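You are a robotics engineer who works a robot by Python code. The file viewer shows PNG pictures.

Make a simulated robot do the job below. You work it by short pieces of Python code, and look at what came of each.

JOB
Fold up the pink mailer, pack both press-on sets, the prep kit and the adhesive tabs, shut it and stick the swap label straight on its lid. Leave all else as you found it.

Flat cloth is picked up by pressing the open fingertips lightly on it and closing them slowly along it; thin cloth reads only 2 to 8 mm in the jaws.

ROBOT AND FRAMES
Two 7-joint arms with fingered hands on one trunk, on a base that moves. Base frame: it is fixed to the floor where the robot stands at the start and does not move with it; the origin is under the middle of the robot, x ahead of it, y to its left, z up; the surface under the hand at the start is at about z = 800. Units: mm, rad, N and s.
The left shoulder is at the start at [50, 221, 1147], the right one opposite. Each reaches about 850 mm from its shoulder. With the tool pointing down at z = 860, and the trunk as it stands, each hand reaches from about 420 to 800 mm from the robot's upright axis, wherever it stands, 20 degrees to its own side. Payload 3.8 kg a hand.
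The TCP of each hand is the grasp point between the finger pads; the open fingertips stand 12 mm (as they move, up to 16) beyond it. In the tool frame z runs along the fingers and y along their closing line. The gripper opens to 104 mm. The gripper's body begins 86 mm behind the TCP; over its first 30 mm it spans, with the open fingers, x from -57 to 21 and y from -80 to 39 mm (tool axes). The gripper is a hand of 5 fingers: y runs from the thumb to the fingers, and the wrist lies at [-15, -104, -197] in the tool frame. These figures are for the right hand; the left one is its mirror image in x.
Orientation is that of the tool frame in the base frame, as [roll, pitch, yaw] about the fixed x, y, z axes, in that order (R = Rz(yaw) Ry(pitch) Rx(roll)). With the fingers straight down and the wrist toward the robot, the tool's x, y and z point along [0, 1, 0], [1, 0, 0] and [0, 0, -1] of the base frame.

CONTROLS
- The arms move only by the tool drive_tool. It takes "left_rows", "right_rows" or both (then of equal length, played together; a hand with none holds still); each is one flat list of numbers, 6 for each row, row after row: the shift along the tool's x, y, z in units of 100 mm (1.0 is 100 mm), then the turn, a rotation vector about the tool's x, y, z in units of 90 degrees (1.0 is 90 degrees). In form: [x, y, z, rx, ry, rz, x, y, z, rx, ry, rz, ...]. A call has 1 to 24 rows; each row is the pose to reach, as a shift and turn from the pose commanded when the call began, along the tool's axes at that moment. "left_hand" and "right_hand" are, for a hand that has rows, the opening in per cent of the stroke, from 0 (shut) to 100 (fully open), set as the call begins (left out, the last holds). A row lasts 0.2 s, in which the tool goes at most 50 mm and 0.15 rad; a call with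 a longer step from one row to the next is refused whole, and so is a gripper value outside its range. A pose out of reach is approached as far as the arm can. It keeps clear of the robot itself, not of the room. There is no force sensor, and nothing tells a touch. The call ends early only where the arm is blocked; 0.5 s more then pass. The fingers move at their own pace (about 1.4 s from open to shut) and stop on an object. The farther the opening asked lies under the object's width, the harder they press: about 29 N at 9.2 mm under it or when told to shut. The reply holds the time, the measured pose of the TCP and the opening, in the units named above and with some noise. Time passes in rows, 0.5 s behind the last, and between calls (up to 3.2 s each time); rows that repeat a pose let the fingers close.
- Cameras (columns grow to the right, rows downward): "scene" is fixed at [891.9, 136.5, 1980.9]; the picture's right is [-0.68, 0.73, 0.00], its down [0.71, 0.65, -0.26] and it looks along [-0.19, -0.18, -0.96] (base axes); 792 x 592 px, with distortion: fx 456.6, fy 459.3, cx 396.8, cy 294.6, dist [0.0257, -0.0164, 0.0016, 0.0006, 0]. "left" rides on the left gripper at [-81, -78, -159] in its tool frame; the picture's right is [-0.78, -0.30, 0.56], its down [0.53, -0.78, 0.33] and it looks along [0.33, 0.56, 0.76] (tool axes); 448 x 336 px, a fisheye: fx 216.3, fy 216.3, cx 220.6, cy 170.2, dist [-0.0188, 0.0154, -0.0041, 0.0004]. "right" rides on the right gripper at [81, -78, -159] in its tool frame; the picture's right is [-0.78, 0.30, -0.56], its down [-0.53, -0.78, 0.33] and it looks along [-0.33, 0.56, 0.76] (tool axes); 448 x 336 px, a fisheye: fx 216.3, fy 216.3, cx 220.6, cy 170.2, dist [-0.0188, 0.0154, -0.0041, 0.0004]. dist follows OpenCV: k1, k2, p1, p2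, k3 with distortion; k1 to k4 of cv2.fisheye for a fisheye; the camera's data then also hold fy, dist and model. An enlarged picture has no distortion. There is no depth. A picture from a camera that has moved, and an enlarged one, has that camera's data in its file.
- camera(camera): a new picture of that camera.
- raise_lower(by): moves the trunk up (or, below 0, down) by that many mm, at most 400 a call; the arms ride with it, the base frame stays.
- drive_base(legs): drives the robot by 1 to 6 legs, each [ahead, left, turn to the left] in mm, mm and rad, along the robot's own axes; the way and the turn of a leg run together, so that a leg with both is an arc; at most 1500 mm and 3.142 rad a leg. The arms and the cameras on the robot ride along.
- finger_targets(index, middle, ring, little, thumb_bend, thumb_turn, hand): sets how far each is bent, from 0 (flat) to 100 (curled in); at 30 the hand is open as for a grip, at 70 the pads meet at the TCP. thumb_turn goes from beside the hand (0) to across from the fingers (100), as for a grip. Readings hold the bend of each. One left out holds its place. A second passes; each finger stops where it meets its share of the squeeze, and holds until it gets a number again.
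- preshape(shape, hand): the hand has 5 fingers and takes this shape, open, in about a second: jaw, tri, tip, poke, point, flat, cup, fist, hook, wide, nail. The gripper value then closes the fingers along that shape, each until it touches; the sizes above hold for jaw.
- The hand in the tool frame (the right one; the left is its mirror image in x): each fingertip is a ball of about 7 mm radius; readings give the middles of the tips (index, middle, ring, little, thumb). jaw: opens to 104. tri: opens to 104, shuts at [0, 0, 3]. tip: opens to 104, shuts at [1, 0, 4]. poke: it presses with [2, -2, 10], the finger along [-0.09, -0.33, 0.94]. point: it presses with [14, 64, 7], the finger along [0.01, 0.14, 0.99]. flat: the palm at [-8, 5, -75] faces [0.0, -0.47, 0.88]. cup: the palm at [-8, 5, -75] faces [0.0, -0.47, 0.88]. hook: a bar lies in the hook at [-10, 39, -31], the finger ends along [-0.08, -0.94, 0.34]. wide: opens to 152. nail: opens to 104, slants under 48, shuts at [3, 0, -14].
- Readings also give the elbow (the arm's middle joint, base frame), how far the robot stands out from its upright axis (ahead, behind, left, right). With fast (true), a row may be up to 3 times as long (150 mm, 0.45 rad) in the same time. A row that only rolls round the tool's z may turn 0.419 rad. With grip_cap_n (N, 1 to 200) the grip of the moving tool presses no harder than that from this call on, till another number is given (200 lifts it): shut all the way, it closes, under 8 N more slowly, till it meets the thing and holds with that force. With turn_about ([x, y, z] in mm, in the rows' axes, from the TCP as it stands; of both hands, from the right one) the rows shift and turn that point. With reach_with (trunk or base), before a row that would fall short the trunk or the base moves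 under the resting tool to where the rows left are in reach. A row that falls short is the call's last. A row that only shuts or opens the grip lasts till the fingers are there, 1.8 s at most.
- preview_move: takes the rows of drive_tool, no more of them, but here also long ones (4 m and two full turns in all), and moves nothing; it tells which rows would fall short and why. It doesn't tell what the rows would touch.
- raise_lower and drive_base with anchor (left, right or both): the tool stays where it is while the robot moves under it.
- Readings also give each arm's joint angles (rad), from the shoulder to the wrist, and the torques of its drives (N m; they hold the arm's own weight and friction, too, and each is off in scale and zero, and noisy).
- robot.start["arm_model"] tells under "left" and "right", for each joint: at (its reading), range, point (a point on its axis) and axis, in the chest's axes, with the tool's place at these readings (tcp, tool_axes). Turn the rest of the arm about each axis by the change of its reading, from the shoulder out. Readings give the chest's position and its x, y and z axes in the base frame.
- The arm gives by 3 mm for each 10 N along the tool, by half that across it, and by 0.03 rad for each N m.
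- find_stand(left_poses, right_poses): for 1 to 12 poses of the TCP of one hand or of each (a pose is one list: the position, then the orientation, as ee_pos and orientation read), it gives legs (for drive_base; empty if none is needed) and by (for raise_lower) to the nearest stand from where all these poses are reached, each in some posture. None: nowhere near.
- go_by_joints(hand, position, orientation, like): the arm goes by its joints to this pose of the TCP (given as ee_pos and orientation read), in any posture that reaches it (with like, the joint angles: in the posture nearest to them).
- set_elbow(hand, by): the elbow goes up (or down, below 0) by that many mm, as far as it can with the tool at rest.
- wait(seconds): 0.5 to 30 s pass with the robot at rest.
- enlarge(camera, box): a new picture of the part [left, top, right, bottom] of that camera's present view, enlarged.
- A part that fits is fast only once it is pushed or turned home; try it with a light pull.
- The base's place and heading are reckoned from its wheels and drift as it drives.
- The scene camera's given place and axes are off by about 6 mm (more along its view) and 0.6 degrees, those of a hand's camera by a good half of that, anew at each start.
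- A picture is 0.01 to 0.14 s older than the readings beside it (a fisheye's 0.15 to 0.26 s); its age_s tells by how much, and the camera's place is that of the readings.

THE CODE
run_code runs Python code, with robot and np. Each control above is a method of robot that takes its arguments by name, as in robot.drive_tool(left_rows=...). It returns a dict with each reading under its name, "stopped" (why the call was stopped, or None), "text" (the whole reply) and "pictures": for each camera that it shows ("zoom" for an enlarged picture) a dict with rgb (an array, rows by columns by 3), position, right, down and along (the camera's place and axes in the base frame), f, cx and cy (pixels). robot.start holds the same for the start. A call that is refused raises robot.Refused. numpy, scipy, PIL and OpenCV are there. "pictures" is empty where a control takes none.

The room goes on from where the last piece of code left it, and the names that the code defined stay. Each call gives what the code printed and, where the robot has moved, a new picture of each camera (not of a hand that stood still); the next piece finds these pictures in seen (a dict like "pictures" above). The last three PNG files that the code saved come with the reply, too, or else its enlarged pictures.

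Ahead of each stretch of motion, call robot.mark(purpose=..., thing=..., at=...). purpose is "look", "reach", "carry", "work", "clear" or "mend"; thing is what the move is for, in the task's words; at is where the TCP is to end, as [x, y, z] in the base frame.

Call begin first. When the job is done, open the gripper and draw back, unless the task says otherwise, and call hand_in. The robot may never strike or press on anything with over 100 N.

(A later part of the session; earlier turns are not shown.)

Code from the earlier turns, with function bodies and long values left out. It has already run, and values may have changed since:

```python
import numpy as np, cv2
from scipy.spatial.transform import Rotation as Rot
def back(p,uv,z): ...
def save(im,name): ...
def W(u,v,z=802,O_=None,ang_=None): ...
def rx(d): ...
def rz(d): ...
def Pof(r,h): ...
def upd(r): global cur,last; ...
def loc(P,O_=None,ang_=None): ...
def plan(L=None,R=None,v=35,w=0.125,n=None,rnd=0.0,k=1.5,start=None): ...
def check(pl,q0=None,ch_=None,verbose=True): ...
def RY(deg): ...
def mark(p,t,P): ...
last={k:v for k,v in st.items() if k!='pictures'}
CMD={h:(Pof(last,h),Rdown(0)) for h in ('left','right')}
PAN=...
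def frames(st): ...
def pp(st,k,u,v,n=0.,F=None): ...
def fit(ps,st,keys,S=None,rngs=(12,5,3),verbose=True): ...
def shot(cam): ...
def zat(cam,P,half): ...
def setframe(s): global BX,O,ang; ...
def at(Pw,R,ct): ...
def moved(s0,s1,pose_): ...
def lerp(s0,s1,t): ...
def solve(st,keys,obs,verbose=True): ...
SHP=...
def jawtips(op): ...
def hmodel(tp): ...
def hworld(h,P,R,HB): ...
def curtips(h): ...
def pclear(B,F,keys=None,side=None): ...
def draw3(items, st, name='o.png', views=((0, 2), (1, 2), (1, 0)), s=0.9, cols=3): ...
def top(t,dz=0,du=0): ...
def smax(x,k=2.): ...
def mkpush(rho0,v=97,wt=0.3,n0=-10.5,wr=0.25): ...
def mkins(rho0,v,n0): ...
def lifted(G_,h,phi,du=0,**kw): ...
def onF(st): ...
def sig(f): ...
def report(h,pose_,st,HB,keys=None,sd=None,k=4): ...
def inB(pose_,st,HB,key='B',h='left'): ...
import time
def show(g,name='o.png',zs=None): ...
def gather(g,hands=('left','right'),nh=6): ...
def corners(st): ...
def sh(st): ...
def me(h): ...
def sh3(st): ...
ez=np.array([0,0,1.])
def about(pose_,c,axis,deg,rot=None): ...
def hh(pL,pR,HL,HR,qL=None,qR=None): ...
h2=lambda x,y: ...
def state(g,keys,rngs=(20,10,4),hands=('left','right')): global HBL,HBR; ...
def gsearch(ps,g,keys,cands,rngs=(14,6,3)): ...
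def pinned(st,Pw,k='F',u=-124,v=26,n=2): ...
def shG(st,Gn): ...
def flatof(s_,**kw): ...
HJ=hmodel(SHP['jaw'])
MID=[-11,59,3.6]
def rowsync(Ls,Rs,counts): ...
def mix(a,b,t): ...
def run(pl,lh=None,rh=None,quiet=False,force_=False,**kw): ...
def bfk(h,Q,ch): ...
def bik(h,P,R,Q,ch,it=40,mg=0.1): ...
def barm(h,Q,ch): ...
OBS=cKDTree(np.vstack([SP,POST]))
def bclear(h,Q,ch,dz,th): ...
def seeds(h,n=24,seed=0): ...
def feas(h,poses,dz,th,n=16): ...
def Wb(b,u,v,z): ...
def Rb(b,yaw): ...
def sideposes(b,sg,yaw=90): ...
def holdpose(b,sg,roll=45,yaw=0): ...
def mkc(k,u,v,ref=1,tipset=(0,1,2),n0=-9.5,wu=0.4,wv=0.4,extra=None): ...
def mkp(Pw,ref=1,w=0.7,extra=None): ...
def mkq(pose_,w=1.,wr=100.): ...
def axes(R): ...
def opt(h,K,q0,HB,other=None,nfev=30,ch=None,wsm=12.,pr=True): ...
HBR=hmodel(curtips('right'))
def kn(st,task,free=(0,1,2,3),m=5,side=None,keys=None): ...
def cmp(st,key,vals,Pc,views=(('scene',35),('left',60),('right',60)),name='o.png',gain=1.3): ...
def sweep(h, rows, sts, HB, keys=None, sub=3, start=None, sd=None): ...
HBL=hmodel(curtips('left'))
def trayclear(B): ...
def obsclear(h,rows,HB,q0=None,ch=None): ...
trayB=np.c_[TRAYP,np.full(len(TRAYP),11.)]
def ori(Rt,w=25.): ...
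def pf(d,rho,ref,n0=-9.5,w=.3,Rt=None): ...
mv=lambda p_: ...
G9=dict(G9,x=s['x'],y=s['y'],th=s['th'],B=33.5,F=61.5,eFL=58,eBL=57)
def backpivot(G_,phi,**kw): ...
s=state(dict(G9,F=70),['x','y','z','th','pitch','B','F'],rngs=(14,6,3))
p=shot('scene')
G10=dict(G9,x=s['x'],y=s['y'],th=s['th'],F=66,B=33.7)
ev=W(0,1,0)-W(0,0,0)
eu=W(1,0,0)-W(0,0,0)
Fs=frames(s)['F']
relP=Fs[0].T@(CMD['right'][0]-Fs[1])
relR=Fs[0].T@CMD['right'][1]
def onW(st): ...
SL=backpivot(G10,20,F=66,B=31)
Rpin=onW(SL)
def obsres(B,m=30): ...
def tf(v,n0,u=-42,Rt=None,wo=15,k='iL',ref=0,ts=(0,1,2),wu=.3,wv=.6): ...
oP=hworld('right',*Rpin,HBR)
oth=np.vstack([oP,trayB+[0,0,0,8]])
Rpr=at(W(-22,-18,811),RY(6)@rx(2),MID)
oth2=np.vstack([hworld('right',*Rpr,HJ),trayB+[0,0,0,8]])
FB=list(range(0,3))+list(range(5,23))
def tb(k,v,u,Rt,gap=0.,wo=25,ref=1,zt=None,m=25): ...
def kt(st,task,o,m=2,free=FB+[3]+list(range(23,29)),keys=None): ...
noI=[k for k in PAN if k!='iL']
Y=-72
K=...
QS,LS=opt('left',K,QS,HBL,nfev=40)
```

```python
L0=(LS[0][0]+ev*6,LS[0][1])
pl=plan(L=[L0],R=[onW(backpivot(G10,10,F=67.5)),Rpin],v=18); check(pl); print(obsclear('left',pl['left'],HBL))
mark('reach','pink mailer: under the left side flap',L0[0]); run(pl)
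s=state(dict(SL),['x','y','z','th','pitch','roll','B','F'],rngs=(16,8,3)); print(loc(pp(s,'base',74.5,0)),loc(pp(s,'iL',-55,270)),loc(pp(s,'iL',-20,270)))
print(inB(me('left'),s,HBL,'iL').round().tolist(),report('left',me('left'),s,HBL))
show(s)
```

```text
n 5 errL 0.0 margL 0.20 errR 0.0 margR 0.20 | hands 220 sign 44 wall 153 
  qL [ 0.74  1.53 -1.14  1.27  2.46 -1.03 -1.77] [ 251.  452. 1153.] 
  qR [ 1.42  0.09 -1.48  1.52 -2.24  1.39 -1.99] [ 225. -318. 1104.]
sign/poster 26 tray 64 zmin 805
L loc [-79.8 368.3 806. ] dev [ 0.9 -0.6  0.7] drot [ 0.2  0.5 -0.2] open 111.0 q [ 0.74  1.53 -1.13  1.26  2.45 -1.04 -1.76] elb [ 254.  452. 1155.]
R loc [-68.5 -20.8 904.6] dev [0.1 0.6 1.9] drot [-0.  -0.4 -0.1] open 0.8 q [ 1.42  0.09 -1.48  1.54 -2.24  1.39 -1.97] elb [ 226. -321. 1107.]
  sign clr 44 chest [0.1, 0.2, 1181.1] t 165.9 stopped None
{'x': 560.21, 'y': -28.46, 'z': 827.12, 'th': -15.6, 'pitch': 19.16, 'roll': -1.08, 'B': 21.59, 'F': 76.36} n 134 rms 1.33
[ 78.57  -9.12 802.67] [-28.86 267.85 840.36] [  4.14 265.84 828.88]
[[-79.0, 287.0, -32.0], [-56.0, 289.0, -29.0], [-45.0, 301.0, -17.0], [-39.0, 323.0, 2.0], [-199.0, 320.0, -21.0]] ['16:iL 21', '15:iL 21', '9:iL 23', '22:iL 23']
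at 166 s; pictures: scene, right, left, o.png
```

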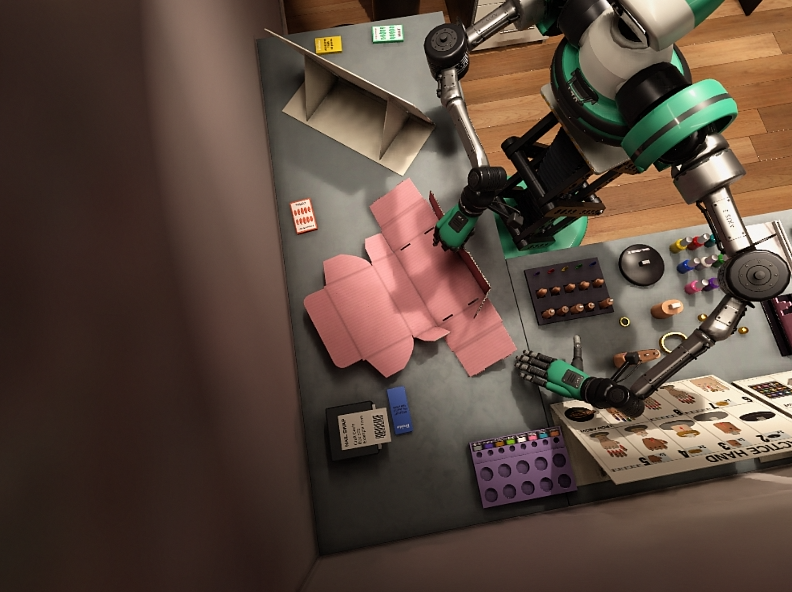

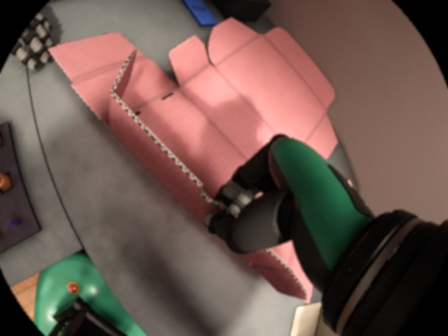

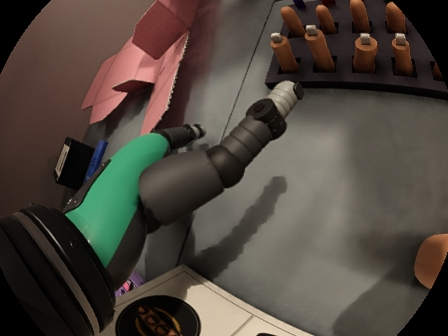

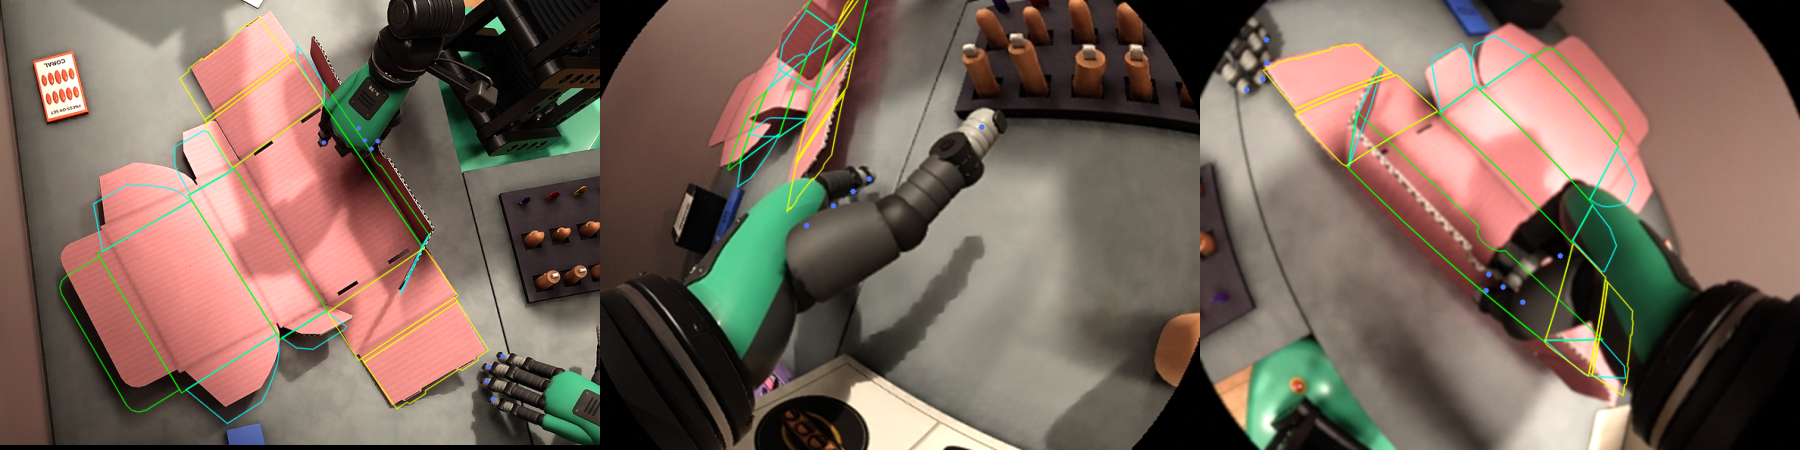

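```python
def refit(g,keys,grid,pin=None,rngs=(12,6,3),hands=('left','right')):
    global HBL,HBR
    import itertools
    ps=gather(g,hands); cands=[]
    for vals in itertools.product(*grid.values()):
        g2=dict(g,**dict(zip(grid,vals)))
        if pin is not None: g2.update(pinned(g2,*pin))
        cands.append(g2)
    s_=gsearch(ps,g,keys,cands,rngs); HBL=hmodel(curtips('left')); HBR=hmodel(curtips('right')); return s_
s=refit(SL,['x','y','z','th','pitch','roll','B','F'],dict(th=(-16,-18,-20,-22),pitch=(17,20,23),B=(27,32),roll=(0,3)),pin=(Pof(last,'right'),'F',*relP))
print(loc(pp(s,'base',74.5,0)),loc(pp(s,'iL',-55,270)),loc(pp(s,'iL',-20,270)),corners(s))
print(inB(me('left'),s,HBL,'iL').round().tolist(),report('left',me('left'),s,HBL))
show(s)
```

```text
{'x': 551.1, 'y': -29.73, 'z': 828.29, 'th': -17.99, 'pitch': 21.35, 'roll': -0.34, 'B': 36.77, 'F': 71.35} n 377 rms 0.75
[ 68.71 -15.1  801.17] [-24.3  265.86 846.82] [  8.13 262.53 834.08] {('iL', -69): [-252.0, 42.0, 852.0], ('iL', 69): [-294.0, 164.0, 802.0], ('iR', -69): [258.0, 218.0, 855.0], ('iR', 69): [217.0, 340.0, 805.0], ('base', -74.5, 118): [-107.0, 87.0, 855.0], ('base', -74.5, -118): [116.0, 164.0, 856.0]}
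[[-80.0, 287.0, -41.0], [-58.0, 290.0, -37.0], [-47.0, 303.0, -25.0], [-43.0, 325.0, -6.0], [-202.0, 316.0, -35.0]] ['15:iL 26', '22:iL 28', '16:iL 28', '14:iL 29']
at 166 s; pictures: o.png
```

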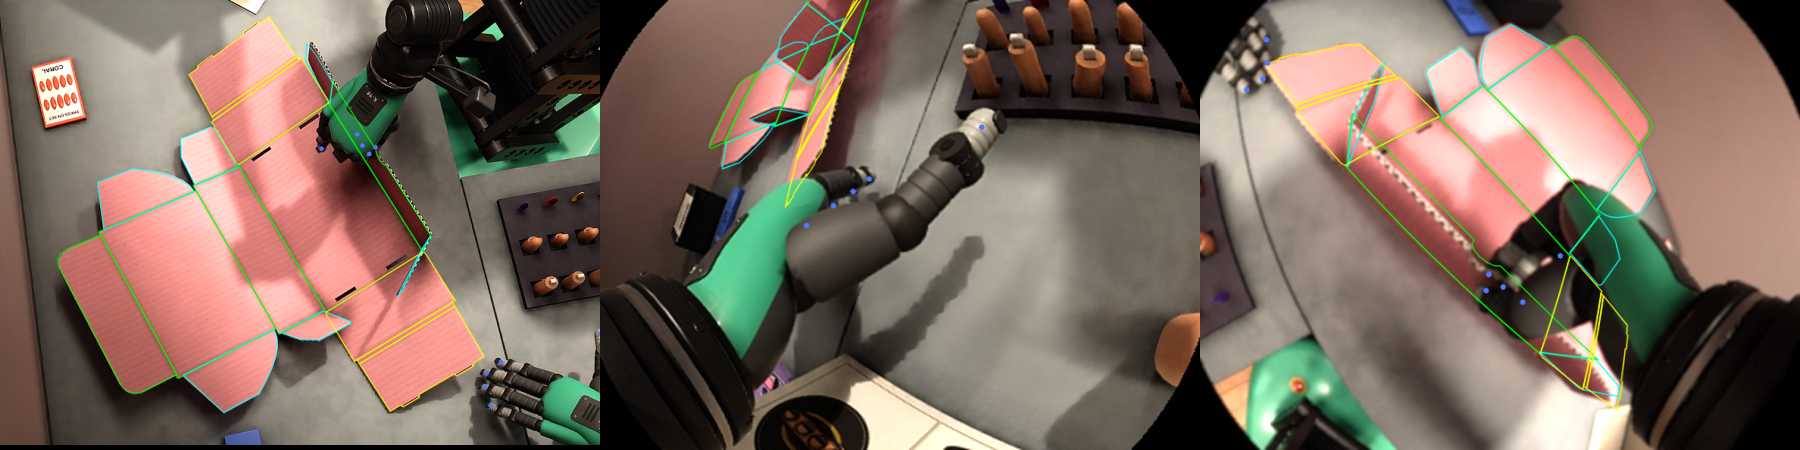

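```python
def flatback(s_,**kw):
    bc=pp(s_,'base',74.5,0); a_=np.radians(s_['th'])
    return dict({k:v for k,v in s_.items() if k not in ('pitch','roll')},x=float(bc[0]-74.5*np.cos(a_)),y=float(bc[1]-74.5*np.sin(a_)),z=803.,**kw)
def frame(Gn):
    global ev,eu
    setframe(Gn); ev=W(0,1,0)-W(0,0,0); eu=W(1,0,0)-W(0,0,0)
G11=flatback(s,F=68,B=35); frame(G11); SL=dict(s)
Fs=frames(s)['F']; relP=Fs[0].T@(CMD['right'][0]-Fs[1]); relR=Fs[0].T@CMD['right'][1]
oP=hworld('right',*me('right'),HBR); oth=np.vstack([oP,trayB+[0,0,0,8]])
Rpr=at(W(-22,-12,811),RY(8)@rx(2),MID); oth2=np.vstack([hworld('right',*Rpr,HJ),trayB+[0,0,0,8]]); Y=-68
K=[kt(SL,tb('iL',259,-38,RY(Y)@rx(-10),zt=812),oth,keys=noI),
   kt(dict(G11,oL=21),tb('iL',251,-30,RY(Y-3)@rx(-12)),oth,keys=noI),
   kt(dict(G11,oL=42,rL=8),tb('iL',241,-15,RY(Y-9)@rx(-12)),oth2,keys=noI),
   kt(dict(G11,oL=68,rL=15,eFL=72,eBL=68),tb('iL',228,-5,RY(Y-14)@rx(-8)),oth2,keys=noI),
   kt(dict(G11,oL=100,rL=20,eFL=100,eBL=100),tb('iL',212,0,RY(Y-17)@rx(-5)),oth2,keys=noI)]
QS,LS=opt('left',K,QS[1:],HBL,nfev=40)
print(obsclear('left',LS,HBL,QS[0]))
for k,p_ in zip(K,LS): print(inB(p_,k['st'],HBL,'iL')[[0,1,2]].round().tolist(),report('left',p_,k['st'],HBL,['iL'],{'iL':-1},k=2))
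Rland=onW(G11); print(loc(CMD['right'][0]),loc(Rland[0]),axes(Rland[1]),axes(CMD['right'][1]))
```

```text
cost 29
[-86.0, 338.0, 798.0] y [0.37, -0.92, 0.08] z [0.06, -0.06, -1.0] tip1 [-42.0, 259.0, 812.0] th [-175.0, 297.0, 859.0] ['21:iL -2', '14:iL -1', '22:iL 1'] zmin 805 m 0.39
[-76.0, 335.0, 809.0] y [0.35, -0.93, 0.08] z [0.04, -0.07, -1.0] tip1 [-34.0, 254.0, 823.0] th [-165.0, 297.0, 872.0] ['8:iL -2', '9:iL -1', '14:iL 2'] zmin 816 m 0.43
[-49.0, 300.0, 858.0] y [0.26, -0.95, 0.15] z [0.07, -0.14, -0.99] tip1 [-14.0, 217.0, 879.0] th [-143.0, 274.0, 920.0] ['9:iL -1', '8:iL -0', '10:iL 2'] zmin 871 m 0.46
[-28.0, 245.0, 884.0] y [0.15, -0.97, 0.17] z [0.05, -0.17, -0.98] tip1 [-4.0, 159.0, 905.0] th [-125.0, 232.0, 946.0] ['1:iL -1', '0:iL 3', '16:iL 4'] zmin 898 m 0.53
[-17.0, 192.0, 879.0] y [0.06, -0.99, 0.14] z [0.01, -0.14, -0.99] tip1 [-1.0, 104.0, 897.0] th [-113.0, 186.0, 943.0] ['1:iL -1', '0:iL 7', '16:iL 8'] zmin 890 m 0.62
sign/poster 22 tray 52 zmin 805
[[-60.0, 257.0, -35.0], [-38.0, 259.0, -31.0], [-27.0, 271.0, -19.0]] ['21:iL -2', '14:iL -1']
[[-56.0, 254.0, -25.0], [-34.0, 253.0, -30.0], [-19.0, 267.0, -28.0]] ['8:iL -2', '9:iL -1']
[[-37.0, 245.0, -15.0], [-14.0, 241.0, -17.0], [2.0, 253.0, -21.0]] ['9:iL -1', '8:iL -0']
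[[-27.0, 232.0, -12.0], [-4.0, 228.0, -8.0], [13.0, 235.0, -17.0]] ['1:iL -1', '0:iL 3']
[[-22.0, 213.0, -16.0], [-1.0, 212.0, -8.0], [17.0, 213.0, -18.0]] ['1:iL -1', '0:iL 7']
[-61.39 -20.24 902.74] [-91.65 -20.5  847.09] ('y', [0.94, 0.25, 0.24], 'z', [0.24, 0.01, -0.97]) ('y', [0.95, 0.25, -0.18], 'z', [-0.19, -0.0, -0.98])
at 166 s; pictures: none, as the robot has not moved
```

```python
Rl=(pp(dict(G11,F=72),'F',*relP)-ez*2,RY(14)@rx(-7))
pl=rowsync([mix(CMD['left'],LS[0],0.35),LS[0],mix(LS[0],LS[1],0.3),LS[1]],[CMD['right'],CMD['right'],mix(CMD['right'],Rl,0.45),Rl],[1,2,2,3]); check(pl)
pl['right'][3:]=[(P+eu*(-3),R) if 0<i<3 else (P,R) for i,(P,R) in enumerate(pl['right'][3:])]
mark('work','pink mailer: lift the left side flap',LS[1][0]); run(pl)
s=refit(dict(G11,oL=20,F=72),['x','y','z','th','pitch','roll','B','F','oL'],dict(th=(-15,-18,-21),oL=(0,10,20),roll=(0,3,6),pitch=(0,4)),pin=(Pof(last,'right'),'F',*relP))
print(loc(pp(s,'base',74.5,0)),loc(pp(s,'base',-74.5,0)),loc(pp(s,'iL',-55,270)))
print(inB(me('left'),s,HBL,'iL').round().tolist(),report('left',me('left'),s,HBL))
show(s)
```

```text
n 8 errL 0.1 margL 0.41 errR 0.0 margR 0.15 | hands 217 sign 44 wall 151 
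  qL [ 0.83  1.36 -1.09  1.12  2.37 -1.19 -1.76] [ 279.  430. 1122.] 
  qR [ 1.33  0.14 -1.7   1.75 -2.71  1.35 -1.65] [ 210. -331. 1074.]
L loc [-75.5 334.  811.5] dev [ 0.2 -0.7  2.1] drot [ 0.3  0.3 -0.1] open 111.9 q [ 0.82  1.36 -1.08  1.12  2.36 -1.19 -1.75] elb [ 284.  431. 1124.]
R loc [-87.7 -21.3 849. ] dev [ 0.9 -0.8  2.8] drot [-0.3 -0.6 -0.3] open 0.6 q [ 1.33  0.14 -1.69  1.76 -2.73  1.36 -1.65] elb [ 211. -329. 1075.]
  sign clr 55 chest [-0.1, 0.1, 1182.4] t 168.0 stopped None
{'x': 546.87, 'y': -29.46, 'z': 800.65, 'th': -20.33, 'pitch': -1.44, 'roll': -0.81, 'B': 34.26, 'F': 70.86, 'oL': 18.08} n 330 rms 0.84
[ 75.42  -4.1  802.53] [-73.41   1.99 798.78] [-44.26 264.17 842.58]
[[-67.0, 255.0, -9.0], [-42.0, 255.0, -14.0], [-29.0, 269.0, -12.0], [-17.0, 295.0, -5.0], [-176.0, 307.0, 26.0]] ['10:iL -9', '15:iL -8', '22:iL -4', '9:iL -1']
at 168 s; pictures: scene, right, left, o.png
```

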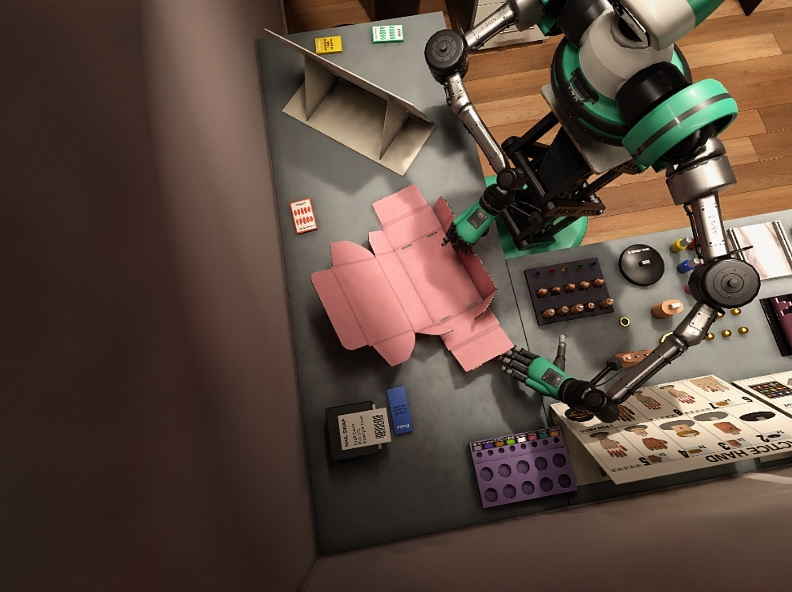

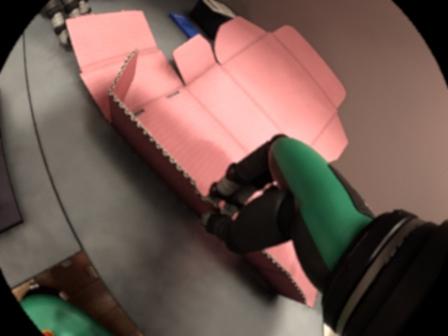

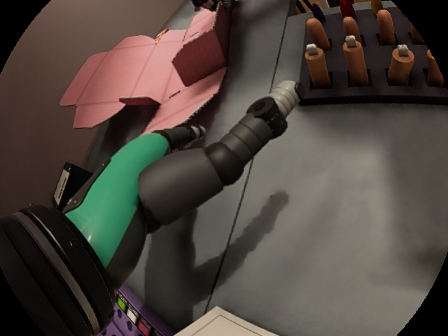

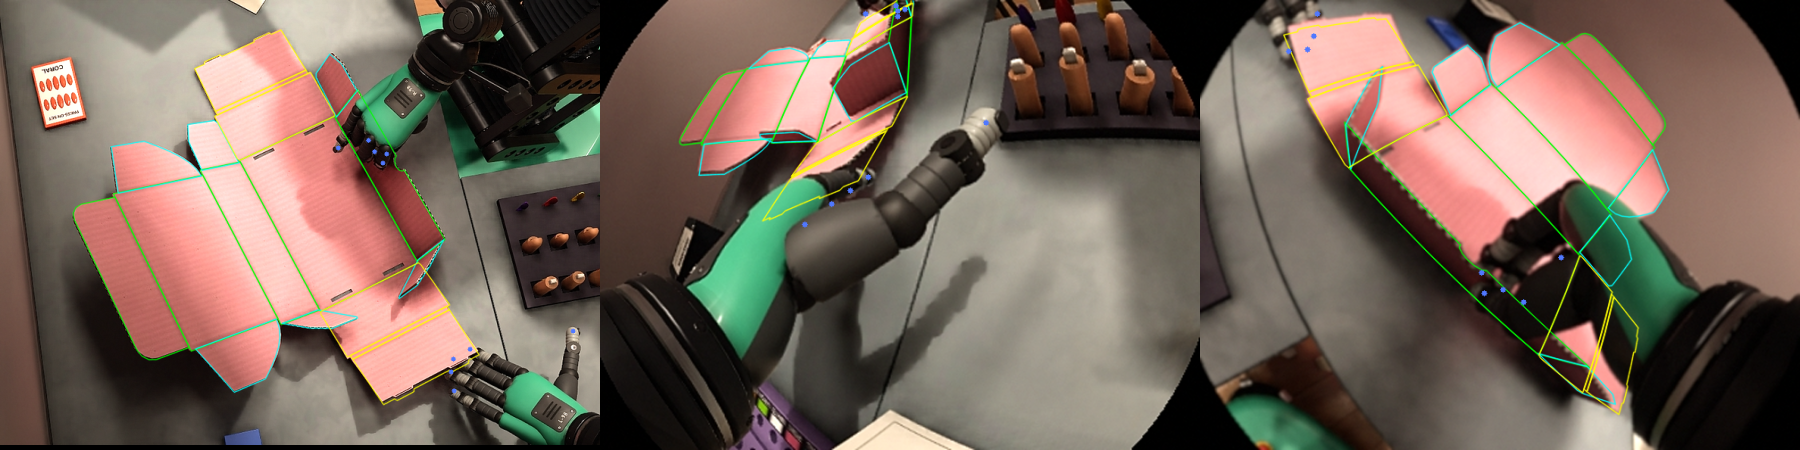

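```python
G12=flatback(s,F=71,B=34.5,oL=0); kk=[moved(G11,G12,p_) for p_ in LS[2:]]; frame(G12)
kk[0]=(kk[0][0]-eu*8,kk[0][1]); kk[1]=(kk[1][0]-eu*8,kk[1][1]); kk[2]=(kk[2][0]-eu*10,kk[2][1])
pl=plan(L=kk,R=[(CMD['right'][0]-ez*2.5,CMD['right'][1],2)],v=24,rnd=0.5); check(pl); print(obsclear('left',pl['left'],HBL))
pl['right']=[(CMD['right'][0]-ez*2.5,CMD['right'][1])]*len(pl['left'])
mark('work','pink mailer: raise the left side wall',kk[-1][0]); run(pl)
g=dict(G12,oL=95,rL=25,eFL=95,eBL=95)
s=refit(g,['x','y','th','B','F'],dict(th=(-15,-18,-21,-24),B=(30,36)),pin=(Pof(last,'right'),'F',*relP)); s['z']=803
print(loc(pp(s,'base',74.5,0)),loc(pp(s,'base',-74.5,0)))
show(s)
```

```text
n 10 errL 0.0 margL 0.50 errR 0.0 margR 0.14 | hands 94 sign 54 wall 151 
  qL [ 1.09  1.12 -1.07  1.2   2.15 -1.41 -1.59] [ 330.  380. 1106.] 
  qR [ 1.32  0.14 -1.7   1.75 -2.72  1.34 -1.66] [ 208. -330. 1072.]
sign/poster 23 tray 61 zmin 822
L loc [-27.7 192.2 879.6] dev [-0.3  0.3  1.1] drot [-0.1  0.2  0.2] open 111.9 q [ 1.08  1.12 -1.06  1.21  2.15 -1.41 -1.58] elb [ 330.  383. 1108.]
R loc [-89.4 -22.6 849.4] dev [-0.7  0.5  5.7] drot [-0.2 -0.7 -0.3] open 0.5 q [ 1.32  0.14 -1.7   1.76 -2.73  1.36 -1.65] elb [ 211. -329. 1075.]
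  sign clr 55 chest [-0.1, 0.2, 1183.7] t 170.7 stopped None
{'x': 546.09, 'y': -28.69, 'th': -20.05, 'B': 35.37, 'F': 70.74} n 251 rms 0.91
[ 73.52   0.82 803.  ] [-75.48   0.08 803.  ]
at 171 s; pictures: scene, left, o.png
```

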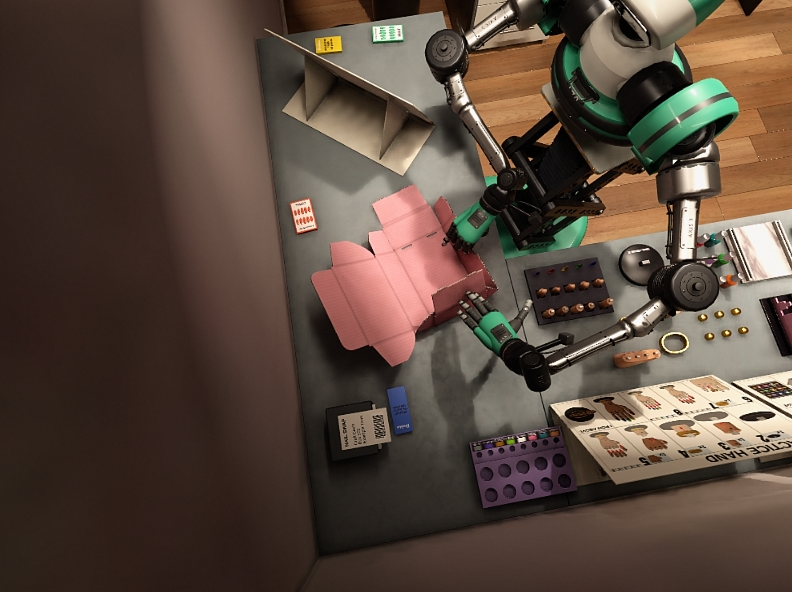

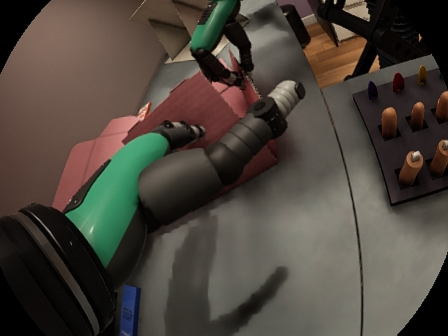

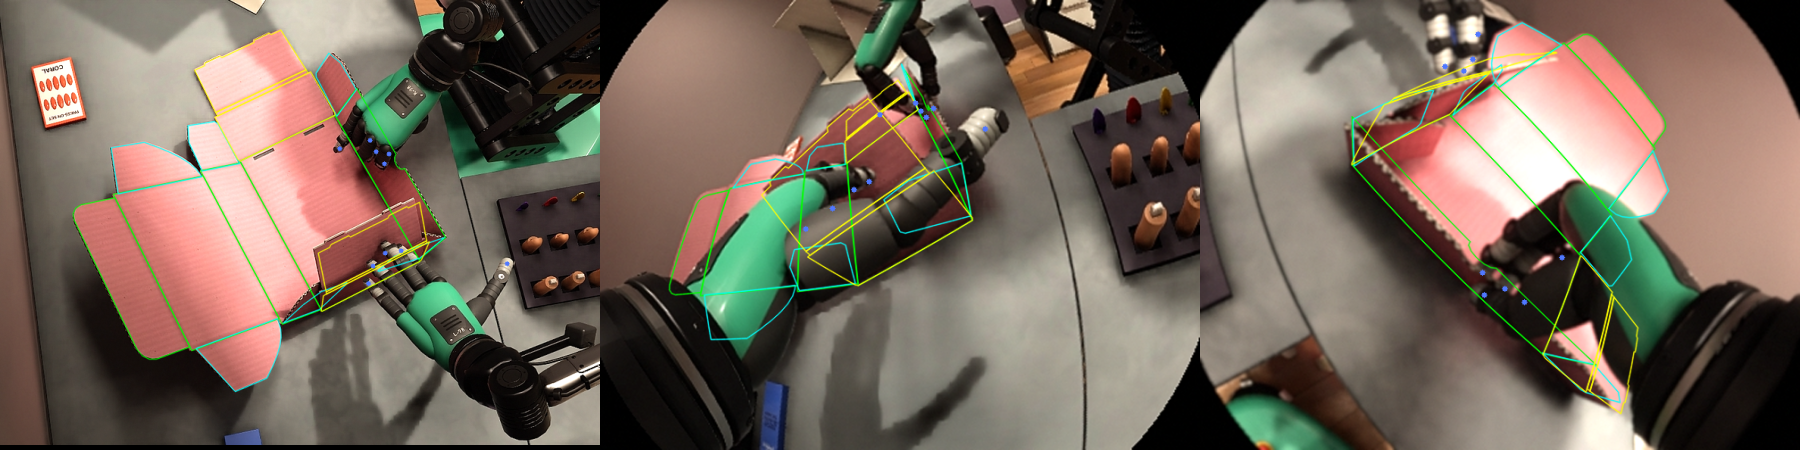

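```python
Pc=W(0,100,880); o=[zat('scene',Pc,50),zat('right',Pc,90)]; oz=o
save(np.hstack([np.clip(o[0]['rgb']*1.3,0,255).astype('uint8'),cv2.resize(o[1]['rgb'],(588,588),interpolation=cv2.INTER_CUBIC)]),'o.png')
```

```text
at 171 s; pictures: o.png
```

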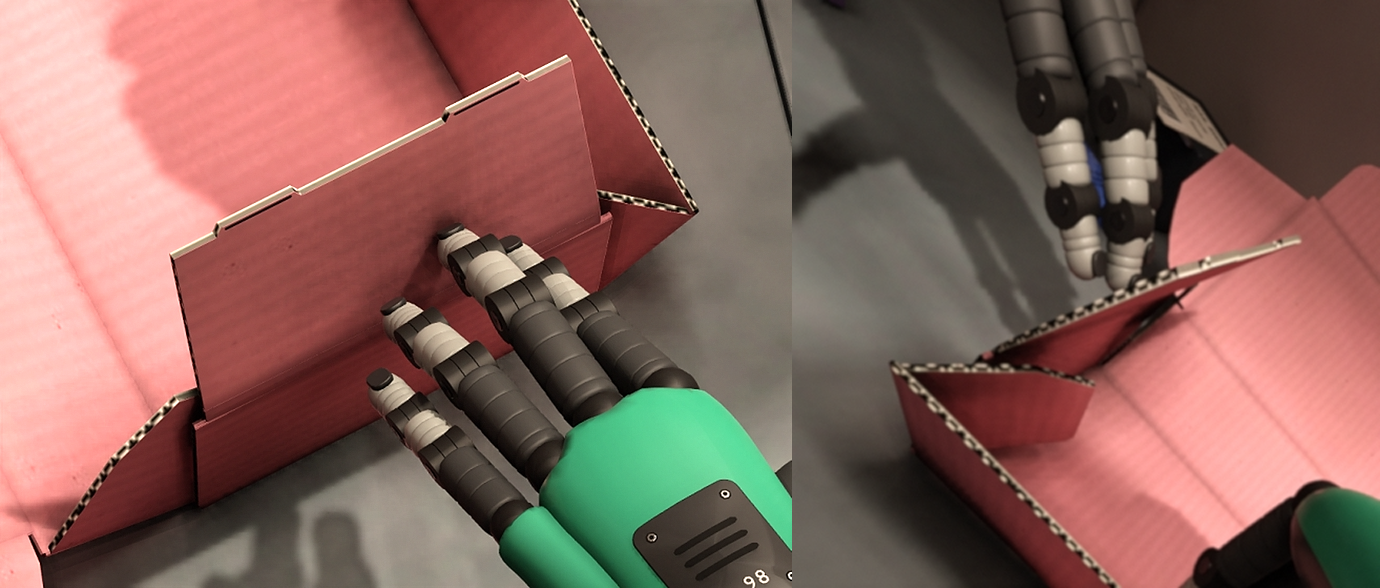

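```python
f2=lambda x,y:((x-792+.5)*448/588-.5,(y+.5)*448/588-.5)
s=solve(s,['oL','rL','eFL'],[(oz[0],(568,57),'iL',(-69,270)),(oz[0],(172,256),'iL',(69,270)),(oz[0],(610,214),'oL',(-76,192.5)),(oz[0],(197,423),'oL',(76,192.5)),(oz[1],f2(1298,241),'iL',(-69,270)),(oz[1],f2(1094,384),'eFL',(-129.5,185.5))])
print(inB(me('left'),s,HBL,'iL')[:3].round().tolist())
```

```text
{'oL': 103.4, 'rL': 15.1, 'eFL': 122.4} res [-0.7  3.8 -0.1 -1.3  2.6  0.  -2.3  3.6  0.7 -2.9  1.7  0.5  7.8 22.2 15.4 -1.7 -3.  -2.1]
[[-31.0, 213.0, -20.0], [-13.0, 215.0, -13.0], [9.0, 214.0, -22.0]]
at 171 s; pictures: none, as the robot has not moved
```

```python
WID=[-11.4,83.1,-11.9]
def Rtasks(b):
    return [at(Wb(b,133,-185,832),Rb(b,10),MID), at(Wb(b,-134,-160,850),Rb(b,55)@rx(8),[-28,59,0]), at(Wb(b,-58,-97,870),Rb(b,70)@rx(-5),MID),
            at(Wb(b,-50,-245,812),Rb(b,30),WID), at(Wb(b,-20,-217,880),Rb(b,45),WID), at(Wb(b,0,-150,915),Rb(b,70)@rx(-10),MID), (Wb(b,0,-110,885),Rb(b,85)),(Wb(b,0,-115.5,835),Rb(b,88)@rx(5))]
def Ltasks(b):
    return [(Wb(b,-92,40,848),Rb(b,-5)@rx(-5)),(Wb(b,-62,40,903),Rb(b,-5)@rx(10)),at(Wb(b,100,146,885),Rb(b,0)@rx(8),[-6,82,-14]),(Wb(b,-25,108,875),Rb(b,0))]
t0=time.time()
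for x,y,th in ((546,-29,-20),(540,10,-20),(550,30,-10),(560,50,-20),(570,40,-30)):
  b=dict(x=x,y=y,th=th)
  for dz,hd in ((30,-21),(30,-5),(90,-5),(90,-12)):
    cr,_=feas('right',Rtasks(b),dz,hd,n=30); cl,_=feas('left',Ltasks(b),dz,hd,n=30)
    print((x,y,th),(dz,hd),'R',cr.round().astype(int),'L',cl.round().astype(int))
print(time.time()-t0)
```

```text
(546, -29, -20) (30, -21) R [ 26  91   7  12 -12 -23  36  27] L [98 99 99 99]
(546, -29, -20) (30, -5) R [  20 -123   10   12  -12  -23   51   34] L [98 99 99 99]
(546, -29, -20) (90, -5) R [  30   95   12 -104  -12  -23   61   43] L [99 99 99 99]
(546, -29, -20) (90, -12) R [ 30  95  15  12 -12 -22  53  44] L [99 99 99 99]
(540, 10, -20) (30, -21) R [ 49  87  54  51  20 -16  47  25] L [98 99 99 99]
(540, 10, -20) (30, -5) R [  38 -122   33 -120   17  -12   61   46] L [98 99 99 99]
(540, 10, -20) (90, -5) R [  48   88   45 -194   21  -12   72   56] L [99 99 99 99]
(540, 10, -20) (90, -12) R [  50   93   46 -139   22  -16   64   46] L [99 99 99 99]
(550, 30, -10) (30, -21) R [ 59  80  20   7 -38  17  65  67] L [97 99 99 99]
(550, 30, -10) (30, -5) R [ 59  71  -2   4 -36  19  64  39] L [97 99 99 99]
(550, 30, -10) (90, -5) R [ 69  74  26  -2 -32  24  78  59] L [98 99 99 99]
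(550, 30, -10) (90, -12) R [ 67  81  28   2 -32  22  67  69] L [97 99 99 99]
(560, 50, -20) (30, -21) R [82 91 81 61 42 15 61 49] L [97 99 99 99]
(560, 50, -20) (30, -5) R [  71   95   59 -115   41   17   83   56] L [99 99 99 99]
(560, 50, -20) (90, -5) R [  81   98   62 -133   45   22   96   68] L [99 99 99 99]
(560, 50, -20) (90, -12) R [  82   98   71 -130   47   13   85   57] L [99 99 99 99]
(570, 40, -30) (30, -21) R [80 74 99 61 96 44 79 50] L [99 99 99 99]
(570, 40, -30) (30, -5) R [  72   92   70 -107 -109   36   98   78] L [99 99 99 99]
(570, 40, -30) (90, -5) R [  83   96   72 -124   87   38   99   89] L [99 99 99 99]
(570, 40, -30) (90, -12) R [  87   94   85 -116   92   40   99   75] L [99 99 99 99]
7.3415305614471436
at 171 s; pictures: none, as the robot has not moved
```

```python
G12=dict(G12,x=s['x'],y=s['y'],th=s['th'],B=35.3,F=63,oL=50,rL=7,eFL=62,eBL=62); frame(G12); TB=dict(G12,x=568.,y=38.,th=-29.)
H55=hmodel(jawtips(56)); HW=hmodel(SHP['wide'])
La=(CMD['left'][0]+ev*70+ez*14-eu*5,CMD['left'][1]); Lb=(CMD['left'][0]+ev*135+ez*8-eu*25,RY(-80)@rx(-5))
Lc=(W(-75,265,955),RY(-60)); Ld=(W(-100,75,935),RY(-10)@rx(-3)); Lpin=(pp(dict(G12,F=65),'F',-124,35,1),RY(-6)@rx(-7)); Le=(Lpin[0]+ez*45-eu*6,Lpin[1])
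pl1=plan(L=[La,Lb],v=34,rnd=0.5); q1=check(pl1); print(obsclear('left',pl1['left'],HBL)); print(sweep('left',pl1['left'],G12,HBL))
Rup=(CMD['right'][0]+ez*58-eu*8,CMD['right'][1]); Rh=at(Wb(TB,128,-188,915),Rb(TB,12),MID)
Ropen=(CMD['right'][0]+ez*4-eu*5,CMD['right'][1])
pl2=plan(L=[Lc,Ld,Le,(Lpin[0],Lpin[1],22)],R=[(Rup[0],Rup[1],22),(Rh[0]*0.5+Rup[0]*0.5+ez*15,mix(Rup,Rh,0.5)[1]),Rh],v=40,rnd=0.7,start={'left':Lb,'right':Ropen})
nL=len(pl2['left']); pR=plan(R=[(Rup[0],Rup[1],22),(Rh[0]*0.5+Rup[0]*0.5+ez*15,mix(Rup,Rh,0.5)[1]),Rh],v=36,rnd=0.7,start={'right':Ropen})['right']; pl2['right']=pR+[pR[-1]]*(nL-len(pR))
q2=check(pl2,q1); print(obsclear('left',pl2['left'],HBL,q1['left']),'|',obsclear('right',pl2['right'],HJ))
print(sweep('left',pl2['left'],G12,H55,start=Lb)); print(sweep('left',pl2['left'][:6],G12,HBL,start=Lb)); print(sweep('right',pl2['right'][:len(pR)],G12,HJ,start=Ropen))
print([hh(a,b,H55,HJ,q2['left'])[0].split()[1] for a,b in zip(pl2['left'],pl2['right'])])
```

```text
n 6 errL 0.0 margL 0.44 errR 0.1 margR 0.14 | hands 102 sign 54 wall 128 
  qL [ 1.11  1.19 -1.05  0.9   2.14 -1.57 -1.76] [ 321.  394. 1121.] 
  qR [ 1.32  0.14 -1.7   1.75 -2.73  1.34 -1.66] [ 208. -330. 1073.]
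sign/poster 38 tray 111 zmin 894
['31:iL 13', '0:eFL 22', '3:iL 2', '16:iL -8', '16:iL -0', '16:iL 20']
n 15 errL 0.0 margL 0.09 errR 0.0 margR 0.15 | hands 78 sign 27 wall 138 
  qL [ 0.78  1.28 -1.18  2.34  0.34 -1.03  1.23] [ 286.  419. 1101.] 
  qR [ 1.45  0.31 -1.48  1.56 -2.39  1.34 -1.91] [ 198. -377. 1117.]
sign/poster 51 tray 116 zmin 860 | sign/poster 27 tray 158 zmin 838
['14:iL 52', '9:iL 38', '10:iL 27', '0:iL 18', '1:iL 12', '1:iL 13', '2:iL 20', '2:iL 36', '3:iL 50', '2:eFL 53', '4:F 49', '4:F 28', '4:F 16', '4:F 16', '33:F 18']
['16:iL 18', '1:iL -2', '1:iL 0', '1:iL 22', '2:iL 35', '2:iL 42']
['32:F 22', '33:F 25', '34:F 32', '4:F 33', '4:F 31', '4:F 37', '4:F 51', '4:F 68', '1:dR 71']
['203', '194', '188', '202', '185', '167', '152', '142', '127', '107', '95', '96', '102', '109', '112']
at 171 s; pictures: none, as the robot has not moved
```

```python
Lc=(W(-80,275,978),RY(-60)); Ld=(W(-102,75,945),RY(-10)@rx(-3)); Rh=at(Wb(TB,100,-175,930),Rb(TB,18),MID)
pl2=plan(L=[Lc,Ld,Le,(Lpin[0],Lpin[1],22)],v=40,rnd=0.7,start={'left':Lb}); nL=len(pl2['left'])
pR=plan(R=[(Rup[0],Rup[1],20),(Rh[0]*0.5+Rup[0]*0.5+ez*15,mix(Rup,Rh,0.5)[1]),Rh],v=30,rnd=0.6,start={'right':Ropen})['right']; pl2['right']=pR+[pR[-1]]*(nL-len(pR))
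q2=check(pl2,q1); print(sweep('left',pl2['left'][:7],G12,HBL,start=Lb),sweep('left',pl2['left'][:7],G12,H55,start=Lb))
mark('clear','pink mailer: left side wall',Lb[0])
run({'left':pl1['left'][:3]},quiet=True)
run({'left':pl1['left'][3:],'right':[Ropen]*3},rh=68,grip_cap_n=200,quiet=True)
print(last['right_opening'])
mark('reach','pink mailer: front wall',Lpin[0]); run(pl2,lh=54)
s=refit(G12,['x','y','th','B','F','oL'],dict(F=(58,63,68),oL=(42,48,54)),rngs=(8,4))
print(loc(pp(s,'base',0,0)),inB(me('left'),s,HBL,'F').round().tolist()); show(s)
```

```text
n 16 errL 0.1 margL 0.08 errR 0.0 margR 0.15 | hands 64 sign 41 wall 136 
  qL [ 0.77  1.28 -1.16  2.34  0.34 -1.03  1.22] [ 285.  419. 1100.] 
  qR [ 1.47  0.34 -1.47  1.66 -2.36  1.35 -1.95] [ 194. -385. 1123.]
['1:iL 19', '1:iL 6', '1:iL 11', '1:iL 34', '1:iL 50', '2:iL 55', '2:iL 59'] ['14:iL 54', '9:iL 45', '10:iL 42', '0:iL 41', '1:iL 35', '1:iL 31', '2:iL 32']
30.9
L loc [-94.5  34.4 846.8] dev [ 0.  -0.6 -1.5] drot [ 0.6  0.2 -0.1] open 55.8 q [ 0.82  1.28 -1.21  2.34  0.35 -1.04  1.23] elb [ 289.  419. 1100.]
R loc [   7.5 -117.9  935.6] dev [-1.8 -1.2  2. ] drot [-0.2 -0.3  0.2] open 104.6 q [ 1.46  0.35 -1.46  1.69 -2.38  1.37 -1.95] elb [ 194. -389. 1120.]
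  sign clr 40 chest [2.1, -0.3, 1182.0] t 177.2 stopped None
{'x': 545.4, 'y': -31.03, 'th': -19.44, 'B': 35.66, 'F': 63.84, 'oL': 43.94} n 371 rms 1.09
[  0.16  -2.43 803.  ] [[-108.0, 28.0, 32.0], [-106.0, 45.0, 34.0], [-110.0, 60.0, 38.0], [-119.0, 76.0, 45.0], [-131.0, 42.0, -33.0]]
at 177 s; pictures: scene, right, left, o.png
```

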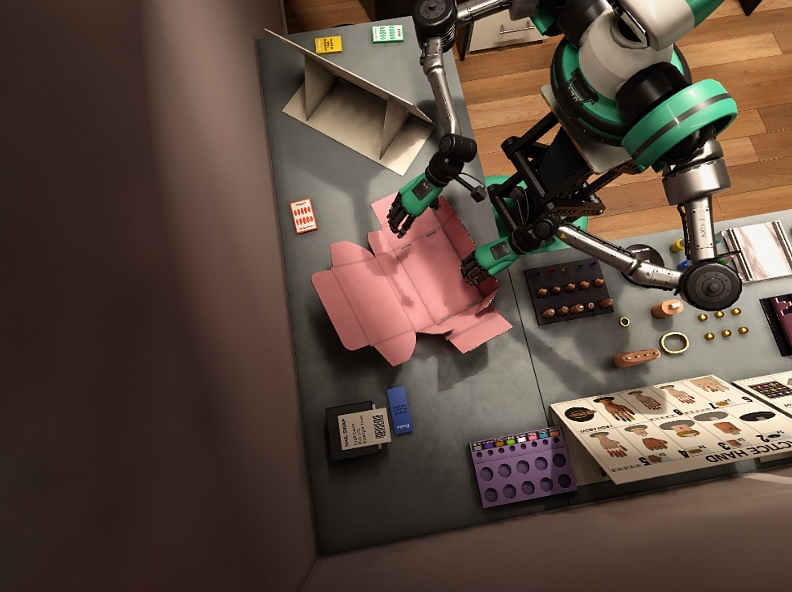

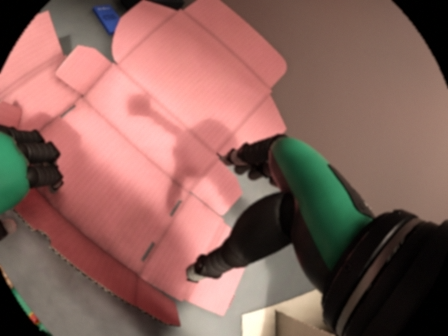

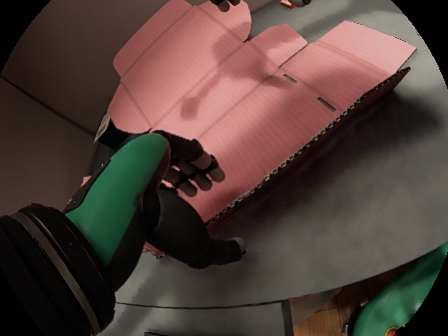

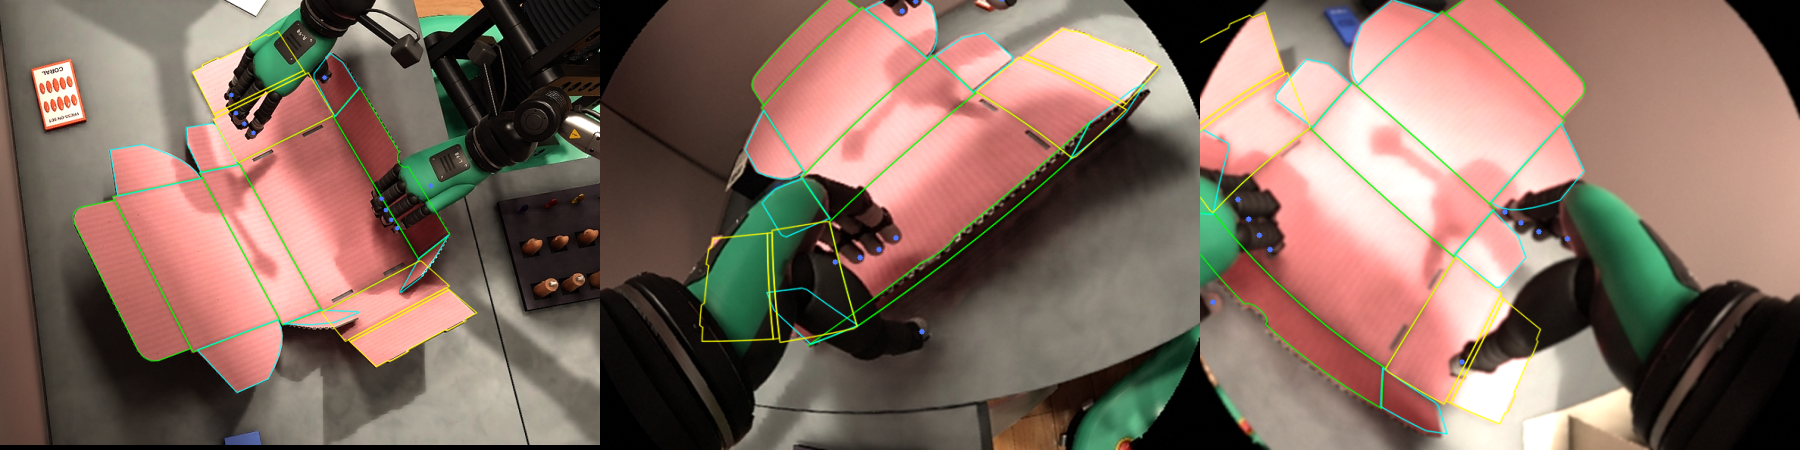

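```python
G12=dict(G12,x=s['x'],y=s['y'],th=s['th'],B=s['B'],F=64,oL=44); frame(G12)
Lp=(CMD['left'][0]+ez*1.5,CMD['left'][1]); Lt=moved(G12,TB,Lp); Lt=(Lt[0]+ez*1,rz(-2)@Lt[1])
pl=plan(L=[Lt],v=22,w=0.06); check(pl); print([hh(a,CMD['right'],H55,HJ)[0] for a in pl['left']])
print(sweep('right',[CMD['right']],[lerp(G12,TB,t) for t in (0,.3,.6,1)],HJ))
mark('carry','pink mailer: slide away from the sign',Lt[0])
run({'left':[Lp]},lh=0,grip_cap_n=24,quiet=True); print(last['left_opening'])
run(pl)
s=refit(dict(TB,F=70),['x','y','th','B','F'],dict(th=(-21,-24,-27,-30,-33),F=(66,72)),pin=(Pof(last,'left'),'F',-122,37,1)); 
print(s['z'],inB(me('left'),dict(s,z=803),HBL,'F').round().tolist()); s=fit(gather(s),dict(s,z=803),['x','y','th','B','F','oL'],rngs=(5,3)); show(s)
```

```text
n 6 errL 0.0 margL 0.17 errR 0.0 margR 0.49 | hands 103 sign 39 wall 284 
  qL [ 0.83  1.59 -1.21  2.23  0.68 -0.53  0.83] [ 244.  457. 1167.] 
  qR [ 1.46  0.34 -1.46  1.67 -2.37  1.36 -1.95] [ 195. -386. 1119.]
['d 105 L78 R49', 'd 111 L49 R49', 'd 120 L49 R49', 'd 131 L49 R49', 'd 144 L49 R49', 'd 149 L49 R49']
['4:F 76']
44.9
L loc [-88.6 125.4 851.3] dev [-0.3 -0.8  0.5] drot [ 0.3  0.1 -0. ] open 2.9 q [ 0.81  1.59 -1.19  2.23  0.69 -0.54  0.81] elb [ 244.  454. 1169.]
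R loc [   6.  -115.6  935.5] dev [-1.9 -1.2  1.9] drot [-0.2 -0.3  0.1] open 104.6 q [ 1.46  0.35 -1.46  1.69 -2.38  1.37 -1.95] elb [ 192. -389. 1119.]
  sign clr 40 chest [2.1, -0.3, 1182.0] t 179.7 stopped None
{'x': 573.51, 'y': 51.09, 'th': -25.1, 'B': 33.53, 'F': 68.61} n 62 rms 1.02
807.4998541189005 [[-121.0, 23.0, 4.0], [-120.0, 39.0, 6.0], [-123.0, 56.0, 11.0], [-130.0, 68.0, 28.0], [-127.0, 33.0, -14.0]]
{'x': 571.44, 'y': 51.7, 'th': -24.59, 'B': 32.84, 'F': 68.25, 'oL': 40.78} n 72 rms 0.93
at 180 s; pictures: scene, left, o.png
```

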